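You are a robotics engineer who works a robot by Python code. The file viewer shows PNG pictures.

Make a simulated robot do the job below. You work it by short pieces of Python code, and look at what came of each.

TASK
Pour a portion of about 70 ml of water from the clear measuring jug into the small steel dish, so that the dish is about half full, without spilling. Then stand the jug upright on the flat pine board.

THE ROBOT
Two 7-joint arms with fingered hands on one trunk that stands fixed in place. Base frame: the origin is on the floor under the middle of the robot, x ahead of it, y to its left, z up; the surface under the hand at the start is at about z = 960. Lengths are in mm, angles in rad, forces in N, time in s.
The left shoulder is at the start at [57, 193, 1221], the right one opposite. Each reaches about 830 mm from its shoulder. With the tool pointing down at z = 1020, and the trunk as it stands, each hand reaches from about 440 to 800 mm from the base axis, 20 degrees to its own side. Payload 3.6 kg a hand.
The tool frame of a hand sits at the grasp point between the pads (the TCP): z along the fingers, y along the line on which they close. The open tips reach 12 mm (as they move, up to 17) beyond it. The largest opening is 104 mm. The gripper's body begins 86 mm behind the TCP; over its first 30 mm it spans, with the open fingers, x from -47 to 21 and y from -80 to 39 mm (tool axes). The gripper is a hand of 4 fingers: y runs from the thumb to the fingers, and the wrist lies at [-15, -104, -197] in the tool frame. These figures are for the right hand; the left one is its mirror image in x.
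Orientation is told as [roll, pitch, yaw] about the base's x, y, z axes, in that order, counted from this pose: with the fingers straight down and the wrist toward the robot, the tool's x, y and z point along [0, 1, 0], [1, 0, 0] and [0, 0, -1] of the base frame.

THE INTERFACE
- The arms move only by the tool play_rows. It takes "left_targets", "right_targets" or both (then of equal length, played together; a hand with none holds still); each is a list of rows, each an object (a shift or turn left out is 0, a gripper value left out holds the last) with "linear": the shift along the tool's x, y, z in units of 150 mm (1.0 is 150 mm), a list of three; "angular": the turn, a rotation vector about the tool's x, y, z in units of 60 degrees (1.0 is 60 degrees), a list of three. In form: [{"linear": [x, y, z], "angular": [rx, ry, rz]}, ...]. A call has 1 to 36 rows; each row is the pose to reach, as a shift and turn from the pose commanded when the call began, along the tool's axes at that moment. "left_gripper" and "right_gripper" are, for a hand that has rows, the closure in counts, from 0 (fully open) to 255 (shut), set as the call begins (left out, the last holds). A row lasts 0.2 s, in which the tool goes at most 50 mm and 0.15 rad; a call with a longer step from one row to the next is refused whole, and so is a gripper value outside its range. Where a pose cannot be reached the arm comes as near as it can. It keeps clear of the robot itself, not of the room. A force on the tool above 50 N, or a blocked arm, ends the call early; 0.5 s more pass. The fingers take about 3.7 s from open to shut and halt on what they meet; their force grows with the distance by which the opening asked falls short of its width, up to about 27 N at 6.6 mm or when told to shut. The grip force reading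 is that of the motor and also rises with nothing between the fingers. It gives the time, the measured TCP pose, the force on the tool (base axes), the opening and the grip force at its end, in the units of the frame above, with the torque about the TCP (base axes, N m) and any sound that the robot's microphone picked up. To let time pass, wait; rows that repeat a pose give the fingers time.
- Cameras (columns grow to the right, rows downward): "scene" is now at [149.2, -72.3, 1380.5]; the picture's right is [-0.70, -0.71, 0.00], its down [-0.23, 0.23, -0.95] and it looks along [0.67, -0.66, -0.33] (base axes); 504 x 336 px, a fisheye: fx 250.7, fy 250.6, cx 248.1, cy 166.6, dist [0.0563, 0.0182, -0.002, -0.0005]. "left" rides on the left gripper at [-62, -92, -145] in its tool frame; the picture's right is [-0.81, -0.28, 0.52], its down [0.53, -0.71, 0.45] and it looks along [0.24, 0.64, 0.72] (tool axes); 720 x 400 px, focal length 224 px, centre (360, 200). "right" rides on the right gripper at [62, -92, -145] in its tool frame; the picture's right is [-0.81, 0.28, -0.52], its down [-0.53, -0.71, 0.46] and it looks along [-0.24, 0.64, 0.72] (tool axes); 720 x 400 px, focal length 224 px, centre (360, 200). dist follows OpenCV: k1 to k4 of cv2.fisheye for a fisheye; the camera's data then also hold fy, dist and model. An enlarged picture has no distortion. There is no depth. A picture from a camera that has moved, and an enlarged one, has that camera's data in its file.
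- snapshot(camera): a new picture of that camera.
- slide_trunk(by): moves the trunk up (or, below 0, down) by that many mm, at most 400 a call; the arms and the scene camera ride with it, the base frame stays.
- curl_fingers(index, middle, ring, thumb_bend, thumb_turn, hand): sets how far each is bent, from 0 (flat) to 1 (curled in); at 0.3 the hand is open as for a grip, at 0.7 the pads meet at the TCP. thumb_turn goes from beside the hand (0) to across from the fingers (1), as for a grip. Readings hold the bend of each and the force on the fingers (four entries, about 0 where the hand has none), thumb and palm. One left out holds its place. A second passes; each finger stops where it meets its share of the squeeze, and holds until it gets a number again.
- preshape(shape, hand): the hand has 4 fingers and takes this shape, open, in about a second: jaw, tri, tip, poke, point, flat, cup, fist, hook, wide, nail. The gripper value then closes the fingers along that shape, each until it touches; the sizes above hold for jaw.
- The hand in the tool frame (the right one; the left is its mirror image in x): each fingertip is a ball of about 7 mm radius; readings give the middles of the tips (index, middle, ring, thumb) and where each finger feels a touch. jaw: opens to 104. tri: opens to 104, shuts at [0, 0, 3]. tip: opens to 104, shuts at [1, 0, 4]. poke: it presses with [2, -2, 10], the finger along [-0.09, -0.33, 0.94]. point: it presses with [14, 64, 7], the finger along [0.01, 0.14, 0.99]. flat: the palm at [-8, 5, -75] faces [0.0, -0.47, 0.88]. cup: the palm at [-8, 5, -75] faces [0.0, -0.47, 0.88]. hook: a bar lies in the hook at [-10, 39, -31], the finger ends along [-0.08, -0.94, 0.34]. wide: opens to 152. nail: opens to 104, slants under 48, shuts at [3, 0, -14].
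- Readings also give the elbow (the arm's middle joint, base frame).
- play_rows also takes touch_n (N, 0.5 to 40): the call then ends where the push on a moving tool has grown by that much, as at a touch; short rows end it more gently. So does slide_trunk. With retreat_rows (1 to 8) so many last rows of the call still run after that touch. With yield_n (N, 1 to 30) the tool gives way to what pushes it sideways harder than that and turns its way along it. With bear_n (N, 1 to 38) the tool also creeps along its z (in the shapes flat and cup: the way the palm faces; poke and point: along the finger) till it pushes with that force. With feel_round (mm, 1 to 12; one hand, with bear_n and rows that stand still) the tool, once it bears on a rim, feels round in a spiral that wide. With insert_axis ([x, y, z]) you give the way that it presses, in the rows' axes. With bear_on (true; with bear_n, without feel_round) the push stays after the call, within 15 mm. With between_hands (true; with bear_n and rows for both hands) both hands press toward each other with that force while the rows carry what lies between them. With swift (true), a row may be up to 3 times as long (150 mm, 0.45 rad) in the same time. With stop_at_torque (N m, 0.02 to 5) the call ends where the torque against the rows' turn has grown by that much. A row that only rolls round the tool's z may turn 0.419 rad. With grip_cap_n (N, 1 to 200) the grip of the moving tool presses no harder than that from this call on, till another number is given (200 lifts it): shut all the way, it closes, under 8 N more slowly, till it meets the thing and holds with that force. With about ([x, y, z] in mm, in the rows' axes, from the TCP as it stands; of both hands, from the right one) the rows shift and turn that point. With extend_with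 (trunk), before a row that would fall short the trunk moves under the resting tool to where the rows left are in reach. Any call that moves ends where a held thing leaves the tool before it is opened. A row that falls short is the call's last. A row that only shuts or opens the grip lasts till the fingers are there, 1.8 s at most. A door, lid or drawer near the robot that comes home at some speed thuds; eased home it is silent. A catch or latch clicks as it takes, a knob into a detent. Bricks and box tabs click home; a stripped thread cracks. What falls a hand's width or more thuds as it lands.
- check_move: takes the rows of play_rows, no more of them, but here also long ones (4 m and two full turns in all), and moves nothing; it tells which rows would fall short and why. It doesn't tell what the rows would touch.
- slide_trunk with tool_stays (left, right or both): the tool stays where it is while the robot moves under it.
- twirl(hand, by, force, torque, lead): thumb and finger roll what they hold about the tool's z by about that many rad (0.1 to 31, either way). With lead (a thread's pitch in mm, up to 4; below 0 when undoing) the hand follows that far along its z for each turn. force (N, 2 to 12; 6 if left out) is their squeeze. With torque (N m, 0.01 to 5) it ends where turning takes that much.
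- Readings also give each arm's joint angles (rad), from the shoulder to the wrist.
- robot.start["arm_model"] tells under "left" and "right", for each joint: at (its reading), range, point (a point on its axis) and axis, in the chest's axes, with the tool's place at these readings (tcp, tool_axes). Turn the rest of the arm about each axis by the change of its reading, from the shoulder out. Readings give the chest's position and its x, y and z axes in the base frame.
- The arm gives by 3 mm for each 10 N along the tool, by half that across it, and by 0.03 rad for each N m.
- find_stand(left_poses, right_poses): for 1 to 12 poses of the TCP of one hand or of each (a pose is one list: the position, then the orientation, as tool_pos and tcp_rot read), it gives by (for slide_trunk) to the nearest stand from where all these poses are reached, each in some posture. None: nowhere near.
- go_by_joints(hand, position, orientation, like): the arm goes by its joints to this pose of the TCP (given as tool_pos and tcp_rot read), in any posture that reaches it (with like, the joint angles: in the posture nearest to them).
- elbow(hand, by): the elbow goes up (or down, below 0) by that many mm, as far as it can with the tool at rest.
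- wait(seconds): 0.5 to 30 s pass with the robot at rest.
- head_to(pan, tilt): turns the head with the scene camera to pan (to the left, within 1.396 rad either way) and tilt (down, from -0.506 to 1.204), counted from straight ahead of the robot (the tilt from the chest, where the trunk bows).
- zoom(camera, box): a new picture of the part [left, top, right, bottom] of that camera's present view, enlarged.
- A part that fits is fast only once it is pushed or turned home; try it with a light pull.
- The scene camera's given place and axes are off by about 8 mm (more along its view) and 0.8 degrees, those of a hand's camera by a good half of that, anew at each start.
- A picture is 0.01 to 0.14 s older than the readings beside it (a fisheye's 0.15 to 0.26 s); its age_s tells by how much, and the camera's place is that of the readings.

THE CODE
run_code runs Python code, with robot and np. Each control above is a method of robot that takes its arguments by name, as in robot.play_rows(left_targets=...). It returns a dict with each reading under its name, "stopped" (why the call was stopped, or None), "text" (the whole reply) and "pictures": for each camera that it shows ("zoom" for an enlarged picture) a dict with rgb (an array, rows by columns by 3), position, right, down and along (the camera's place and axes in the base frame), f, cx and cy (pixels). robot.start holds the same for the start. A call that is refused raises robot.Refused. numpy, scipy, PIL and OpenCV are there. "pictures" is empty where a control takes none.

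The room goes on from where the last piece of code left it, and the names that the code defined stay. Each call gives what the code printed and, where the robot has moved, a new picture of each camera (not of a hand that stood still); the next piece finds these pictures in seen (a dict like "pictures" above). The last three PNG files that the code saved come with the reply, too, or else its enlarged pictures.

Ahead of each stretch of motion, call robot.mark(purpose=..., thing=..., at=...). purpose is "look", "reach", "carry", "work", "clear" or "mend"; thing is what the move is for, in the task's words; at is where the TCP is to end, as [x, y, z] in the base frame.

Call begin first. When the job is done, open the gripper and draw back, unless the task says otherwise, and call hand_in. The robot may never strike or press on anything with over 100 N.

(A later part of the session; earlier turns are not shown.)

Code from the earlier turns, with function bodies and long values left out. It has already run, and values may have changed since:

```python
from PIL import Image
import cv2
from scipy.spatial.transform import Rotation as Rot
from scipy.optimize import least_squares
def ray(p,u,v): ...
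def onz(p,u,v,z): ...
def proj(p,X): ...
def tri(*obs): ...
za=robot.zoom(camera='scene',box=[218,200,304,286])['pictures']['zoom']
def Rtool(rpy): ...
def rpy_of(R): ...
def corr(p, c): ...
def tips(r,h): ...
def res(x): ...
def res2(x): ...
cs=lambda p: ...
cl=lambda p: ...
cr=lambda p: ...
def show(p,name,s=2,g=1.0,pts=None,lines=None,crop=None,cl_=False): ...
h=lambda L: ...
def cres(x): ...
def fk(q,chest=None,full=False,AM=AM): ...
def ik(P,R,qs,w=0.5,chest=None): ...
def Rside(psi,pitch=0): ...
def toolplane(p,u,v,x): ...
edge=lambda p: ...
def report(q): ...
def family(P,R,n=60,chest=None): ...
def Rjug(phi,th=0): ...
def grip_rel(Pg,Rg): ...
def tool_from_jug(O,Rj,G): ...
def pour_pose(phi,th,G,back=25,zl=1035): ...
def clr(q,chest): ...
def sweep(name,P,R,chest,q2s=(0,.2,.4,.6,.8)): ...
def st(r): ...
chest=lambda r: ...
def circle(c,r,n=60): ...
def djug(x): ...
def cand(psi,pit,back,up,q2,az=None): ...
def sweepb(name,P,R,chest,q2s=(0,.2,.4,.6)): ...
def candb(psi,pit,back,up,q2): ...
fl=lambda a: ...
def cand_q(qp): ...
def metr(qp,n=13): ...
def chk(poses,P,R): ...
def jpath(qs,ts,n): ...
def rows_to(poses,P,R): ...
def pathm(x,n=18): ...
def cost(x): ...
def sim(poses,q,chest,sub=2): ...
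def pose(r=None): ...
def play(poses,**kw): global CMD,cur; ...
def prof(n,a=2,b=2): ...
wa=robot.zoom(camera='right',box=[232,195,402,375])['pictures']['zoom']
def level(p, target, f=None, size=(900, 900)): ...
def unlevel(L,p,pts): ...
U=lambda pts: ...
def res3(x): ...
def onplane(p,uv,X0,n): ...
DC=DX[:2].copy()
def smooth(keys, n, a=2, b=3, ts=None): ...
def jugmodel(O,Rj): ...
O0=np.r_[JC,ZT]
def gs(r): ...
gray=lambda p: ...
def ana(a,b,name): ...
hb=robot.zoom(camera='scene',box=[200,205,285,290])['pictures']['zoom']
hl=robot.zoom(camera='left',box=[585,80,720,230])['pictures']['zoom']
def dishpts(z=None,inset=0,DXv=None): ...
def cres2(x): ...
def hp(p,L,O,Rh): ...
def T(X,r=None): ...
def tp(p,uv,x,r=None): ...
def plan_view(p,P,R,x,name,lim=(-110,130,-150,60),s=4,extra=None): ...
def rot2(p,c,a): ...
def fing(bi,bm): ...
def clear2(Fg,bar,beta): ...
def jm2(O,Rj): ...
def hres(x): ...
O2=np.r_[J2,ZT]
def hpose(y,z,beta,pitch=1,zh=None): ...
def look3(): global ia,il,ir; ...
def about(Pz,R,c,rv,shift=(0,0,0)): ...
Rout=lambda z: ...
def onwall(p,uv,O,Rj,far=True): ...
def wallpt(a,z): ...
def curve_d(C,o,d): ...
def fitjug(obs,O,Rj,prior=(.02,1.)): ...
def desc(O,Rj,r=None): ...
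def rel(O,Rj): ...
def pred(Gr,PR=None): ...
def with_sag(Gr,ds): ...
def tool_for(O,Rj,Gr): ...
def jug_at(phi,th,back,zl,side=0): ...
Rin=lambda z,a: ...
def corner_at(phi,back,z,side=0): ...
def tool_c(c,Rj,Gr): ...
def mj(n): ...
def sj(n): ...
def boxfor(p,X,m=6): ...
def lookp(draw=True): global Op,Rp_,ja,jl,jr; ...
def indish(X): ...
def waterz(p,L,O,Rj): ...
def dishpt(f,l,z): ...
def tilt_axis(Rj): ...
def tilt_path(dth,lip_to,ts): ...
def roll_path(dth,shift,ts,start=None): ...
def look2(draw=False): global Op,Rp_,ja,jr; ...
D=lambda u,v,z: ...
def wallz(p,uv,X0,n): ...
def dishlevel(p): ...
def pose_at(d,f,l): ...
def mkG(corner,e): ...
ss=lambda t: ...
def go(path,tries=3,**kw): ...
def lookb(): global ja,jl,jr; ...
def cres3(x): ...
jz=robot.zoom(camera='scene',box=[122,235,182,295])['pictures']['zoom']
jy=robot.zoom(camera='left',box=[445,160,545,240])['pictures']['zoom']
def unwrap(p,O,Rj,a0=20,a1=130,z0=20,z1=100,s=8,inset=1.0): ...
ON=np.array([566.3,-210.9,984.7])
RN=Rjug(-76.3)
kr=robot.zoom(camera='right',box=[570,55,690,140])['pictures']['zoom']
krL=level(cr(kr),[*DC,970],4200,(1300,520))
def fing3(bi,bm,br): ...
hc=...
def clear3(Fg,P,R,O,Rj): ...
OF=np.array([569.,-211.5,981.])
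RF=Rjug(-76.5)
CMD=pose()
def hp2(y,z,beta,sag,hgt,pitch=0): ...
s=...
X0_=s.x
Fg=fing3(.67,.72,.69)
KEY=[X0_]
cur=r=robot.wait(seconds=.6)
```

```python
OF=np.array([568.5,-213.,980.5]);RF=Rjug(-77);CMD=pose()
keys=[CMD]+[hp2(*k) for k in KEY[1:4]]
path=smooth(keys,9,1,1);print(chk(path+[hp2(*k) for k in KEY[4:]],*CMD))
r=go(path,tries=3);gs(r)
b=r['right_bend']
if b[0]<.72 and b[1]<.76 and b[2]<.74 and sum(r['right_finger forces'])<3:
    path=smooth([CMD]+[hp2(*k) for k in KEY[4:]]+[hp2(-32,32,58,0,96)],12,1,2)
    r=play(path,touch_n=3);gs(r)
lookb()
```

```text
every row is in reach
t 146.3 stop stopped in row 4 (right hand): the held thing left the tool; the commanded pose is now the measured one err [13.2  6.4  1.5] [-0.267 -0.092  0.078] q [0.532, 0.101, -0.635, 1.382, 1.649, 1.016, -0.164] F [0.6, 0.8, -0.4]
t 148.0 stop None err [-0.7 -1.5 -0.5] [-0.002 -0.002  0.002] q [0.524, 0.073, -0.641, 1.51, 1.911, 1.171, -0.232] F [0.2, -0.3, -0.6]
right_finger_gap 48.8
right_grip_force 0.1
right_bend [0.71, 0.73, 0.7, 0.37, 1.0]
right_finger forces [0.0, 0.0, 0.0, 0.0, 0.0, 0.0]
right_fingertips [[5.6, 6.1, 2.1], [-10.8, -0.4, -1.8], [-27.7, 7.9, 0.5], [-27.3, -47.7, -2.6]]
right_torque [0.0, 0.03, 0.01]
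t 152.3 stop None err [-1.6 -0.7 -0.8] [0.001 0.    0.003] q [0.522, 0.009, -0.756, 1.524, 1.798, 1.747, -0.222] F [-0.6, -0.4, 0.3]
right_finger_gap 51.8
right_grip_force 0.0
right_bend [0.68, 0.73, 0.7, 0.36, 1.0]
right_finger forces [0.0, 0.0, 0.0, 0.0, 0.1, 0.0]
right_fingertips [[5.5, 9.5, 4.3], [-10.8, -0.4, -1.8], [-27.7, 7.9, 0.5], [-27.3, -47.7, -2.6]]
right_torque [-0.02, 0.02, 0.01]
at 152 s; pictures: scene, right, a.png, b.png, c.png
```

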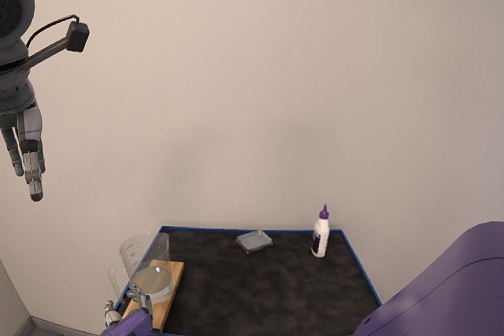

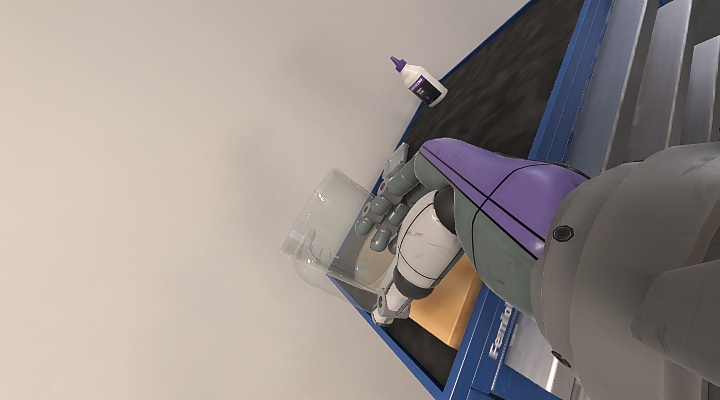

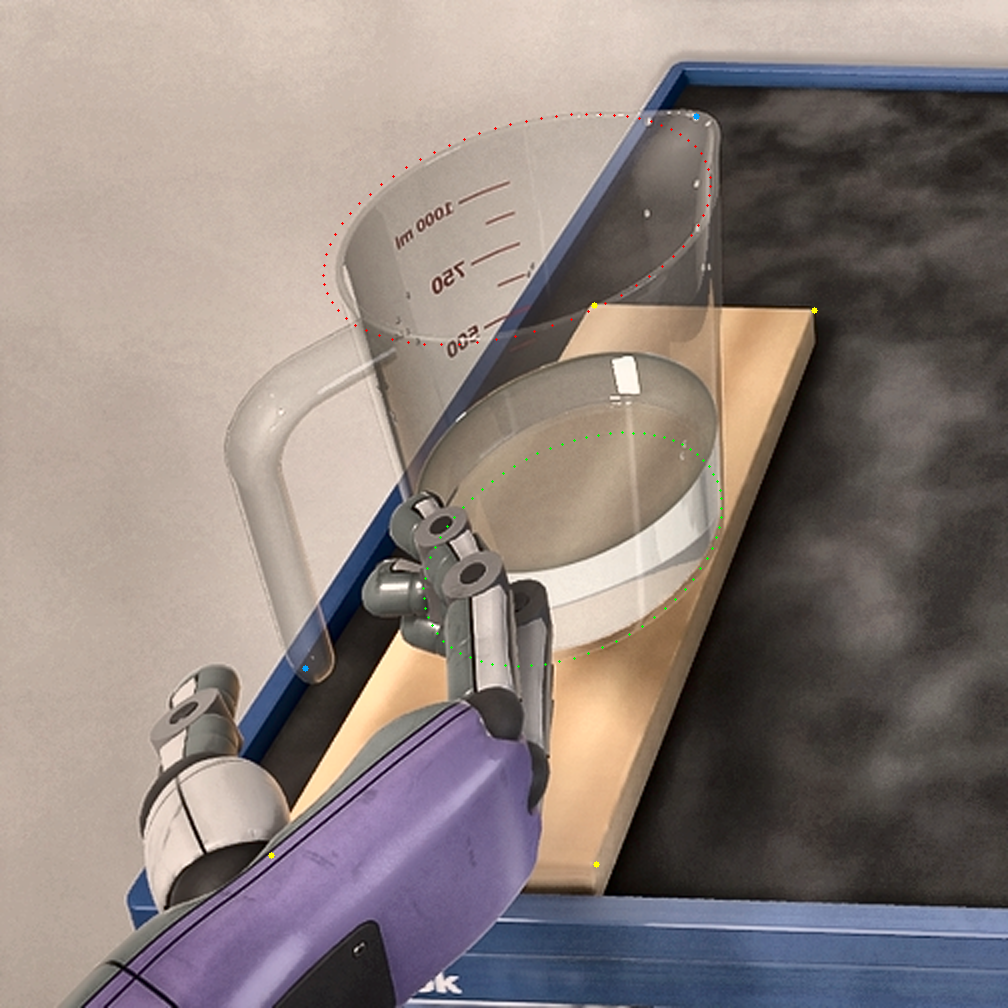

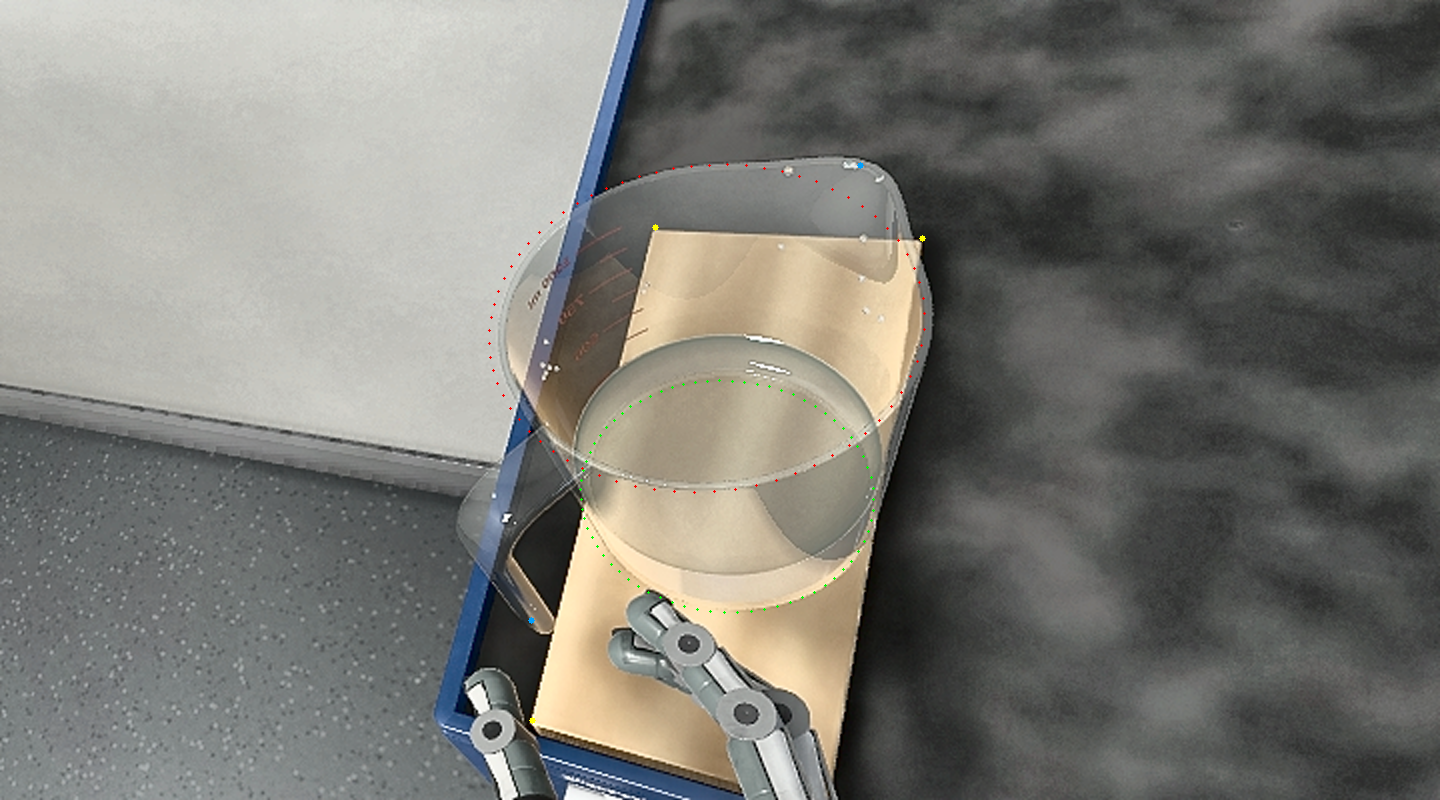

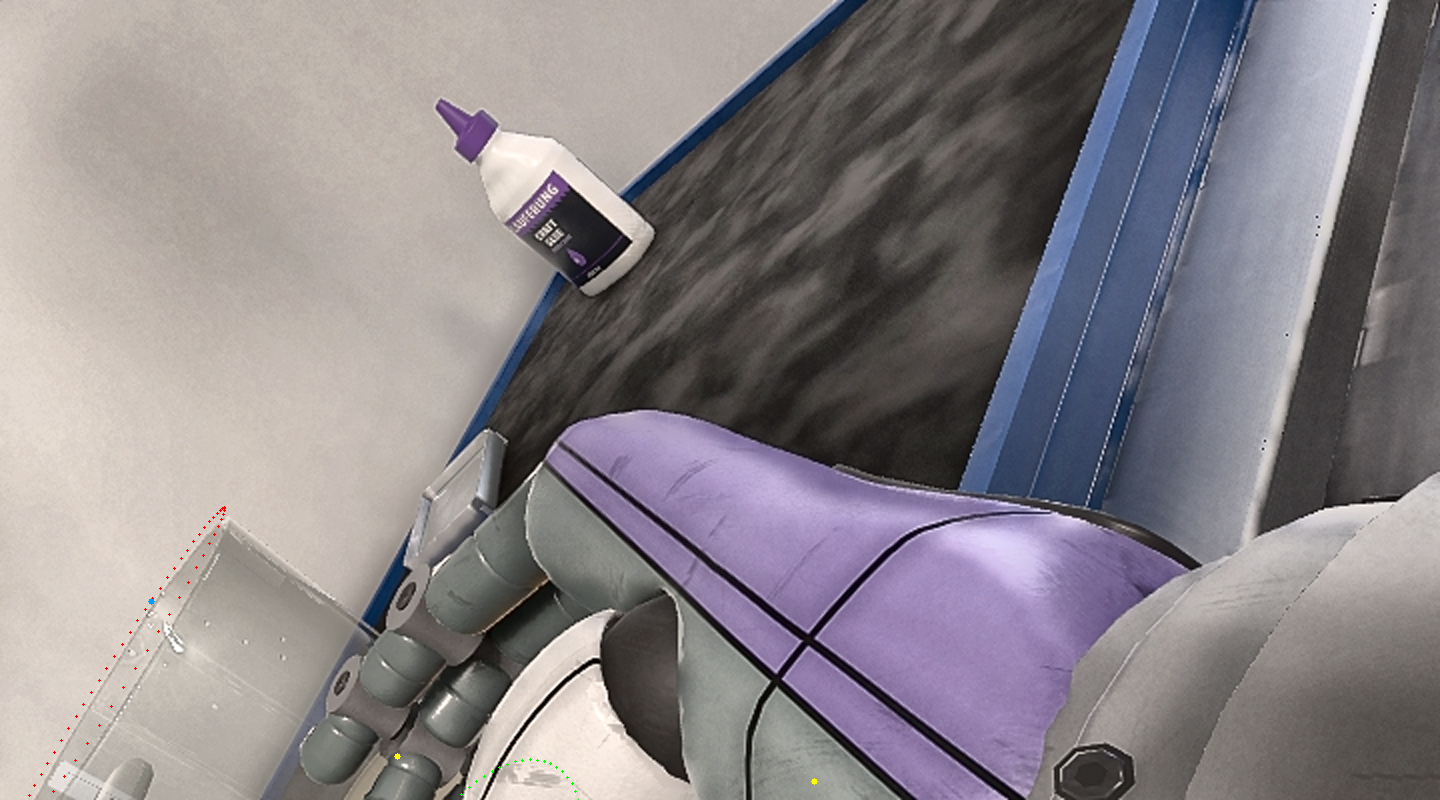

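```python
CMD=pose();P,R=CMD
tgt=(P+[-105,-15,45],Rside(-14,3))
path=smooth([CMD,(P-40*R[:,2]+[0,0,10],R),tgt],9,1,3);print(chk(path,*CMD))
robot.mark(purpose='clear',thing='clear measuring jug',at=fl(tgt[0]))
r=play(path,right_gripper=0);gs(r)
fa=robot.zoom(camera='scene',box=[95,205,345,336])['pictures']['zoom']
fb=robot.zoom(camera='left',box=[430,75,720,280])['pictures']['zoom']
fc=robot.zoom(camera='scene',box=[195,210,285,290])['pictures']['zoom']
print(dishlevel(cs(fc)))
show(cs(fa),'a.png',2,.8);show(cl(fb),'b.png',2,.65);show(cs(fc),'c.png',2,.7)
```

```text
every row is in reach
t 154.5 stop None err [0.6 0.7 0.3] [ 0.001 -0.003 -0.002] q [0.307, 0.171, -0.855, 2.1, 1.731, 1.848, -0.529] F [-0.4, 0.5, 0.2]
right_finger_gap 151.3
right_grip_force 0.1
right_bend [0.14, 0.16, 0.13, 0.0, 1.0]
right_finger forces [0.0, 0.0, 0.1, 0.0, 0.1, 0.0]
right_fingertips [[6.2, 82.7, -15.3], [-10.8, 83.0, -13.2], [-28.1, 83.8, -17.2], [-0.5, -83.9, -15.0]]
right_torque [-0.01, -0.04, 0.04]
[np.float64(982.5), np.float64(973.3), np.float64(982.8), np.float64(972.8)]
at 155 s; pictures: scene, right, a.png, b.png, c.png
```

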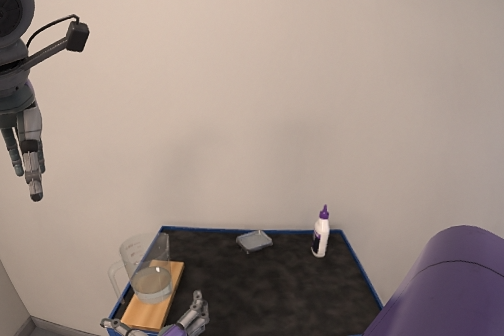

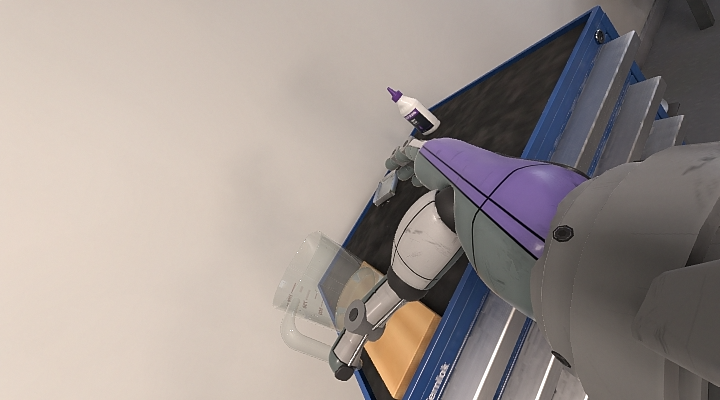

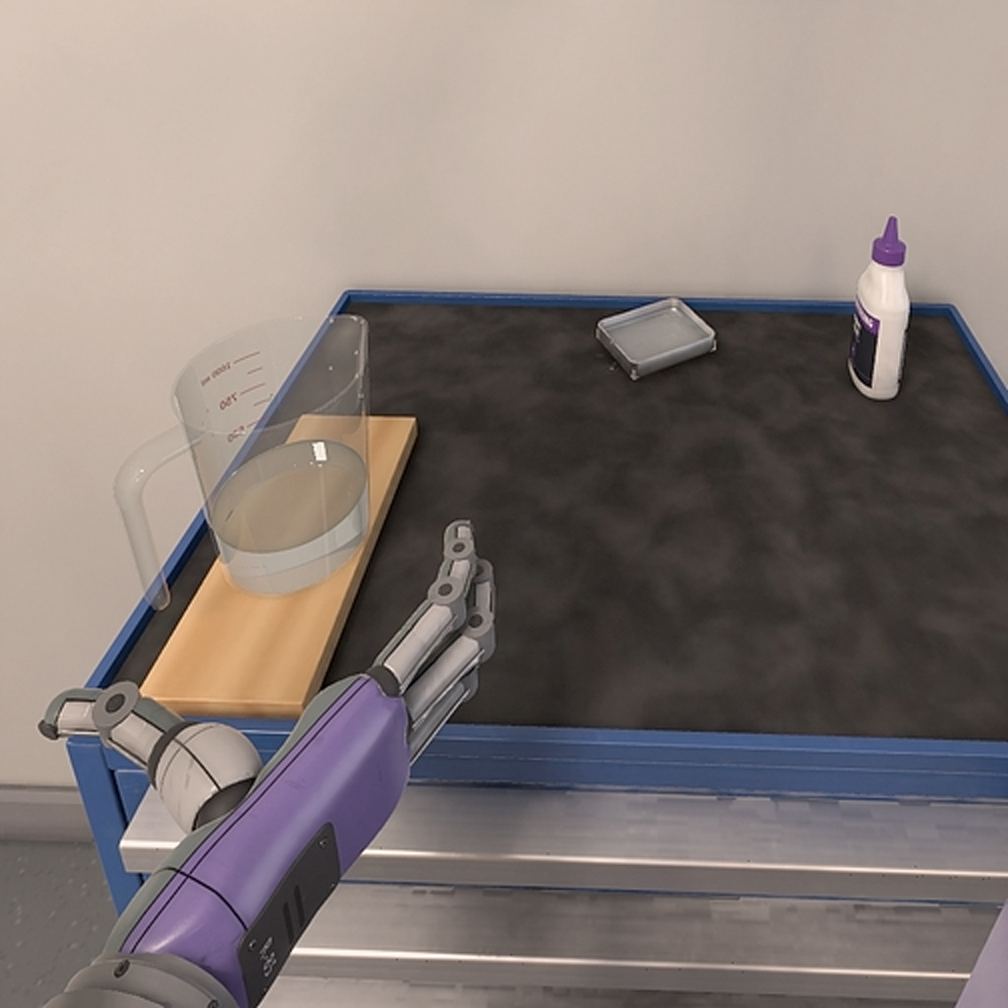

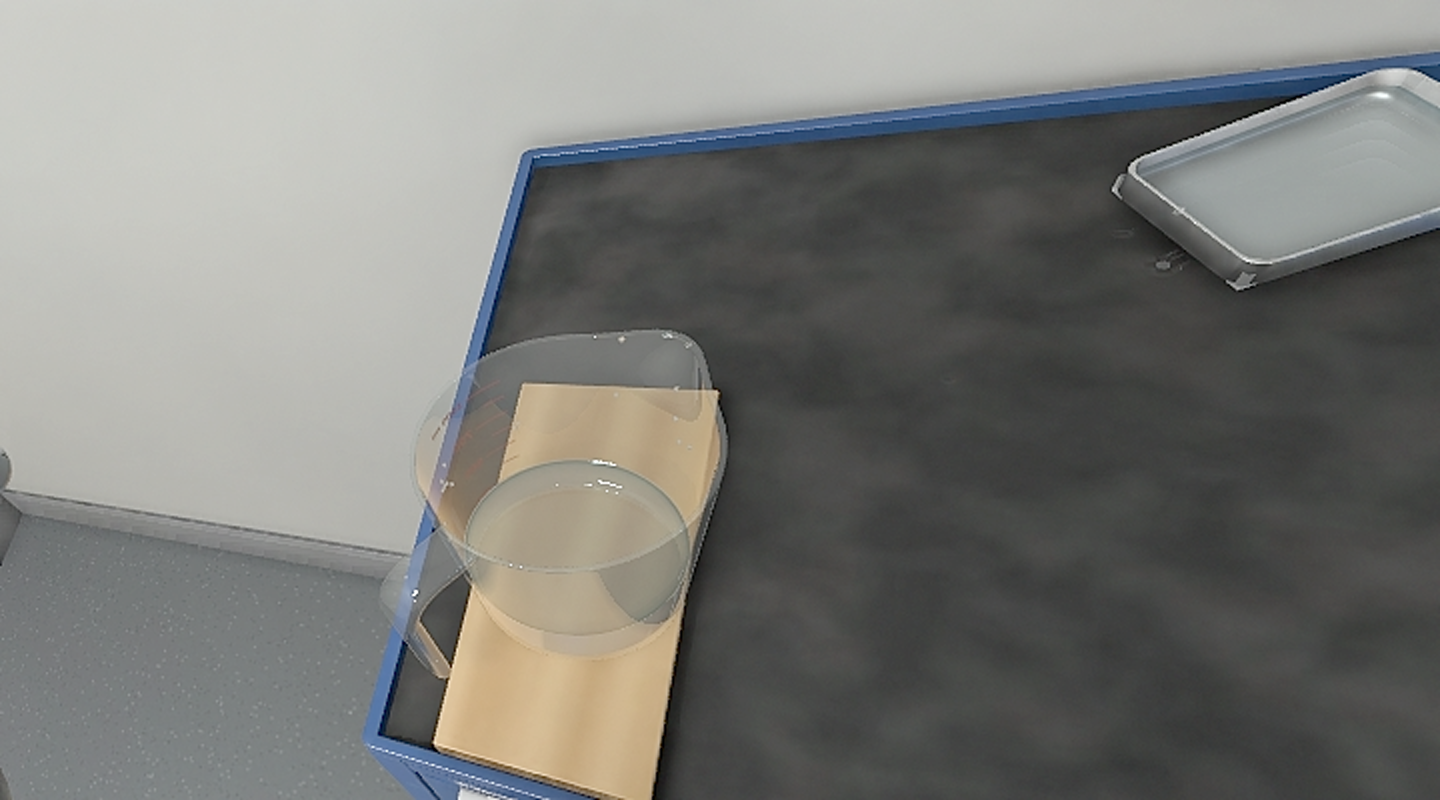

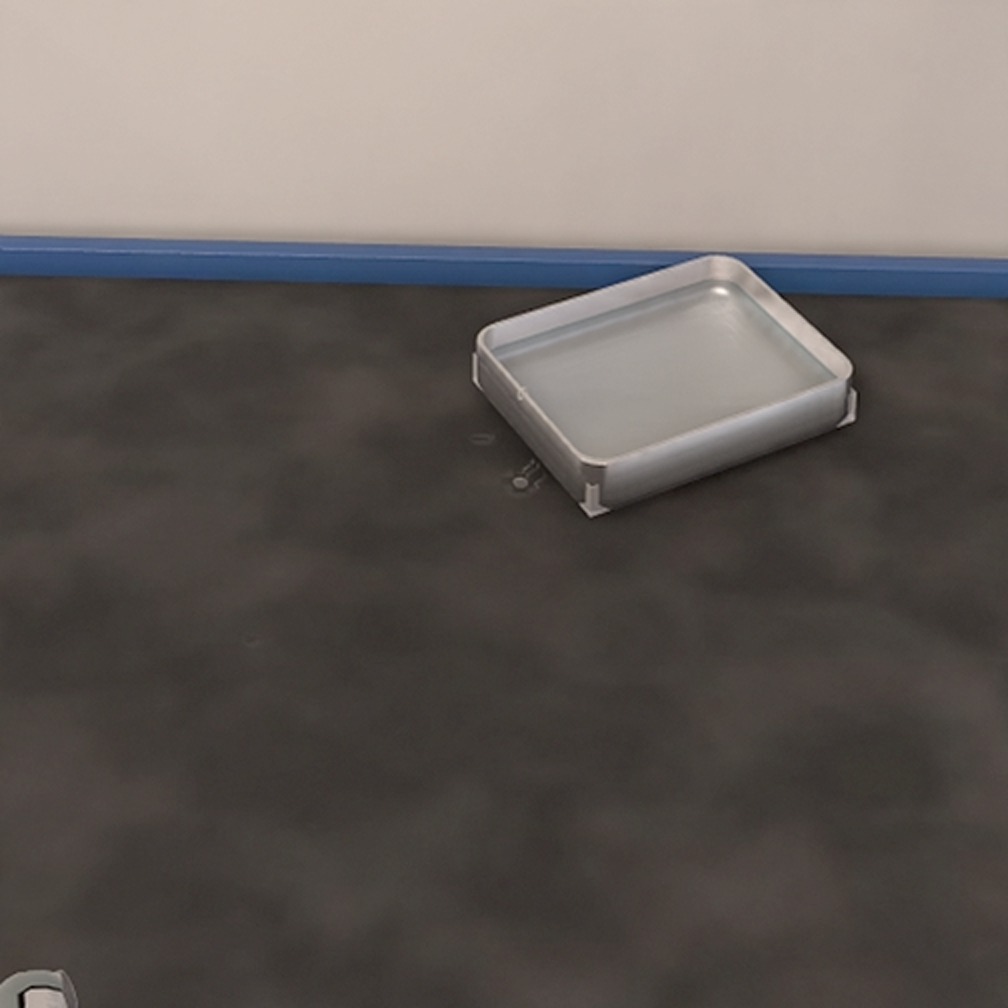

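Request:
hand_in()

```text
Handed in.
```

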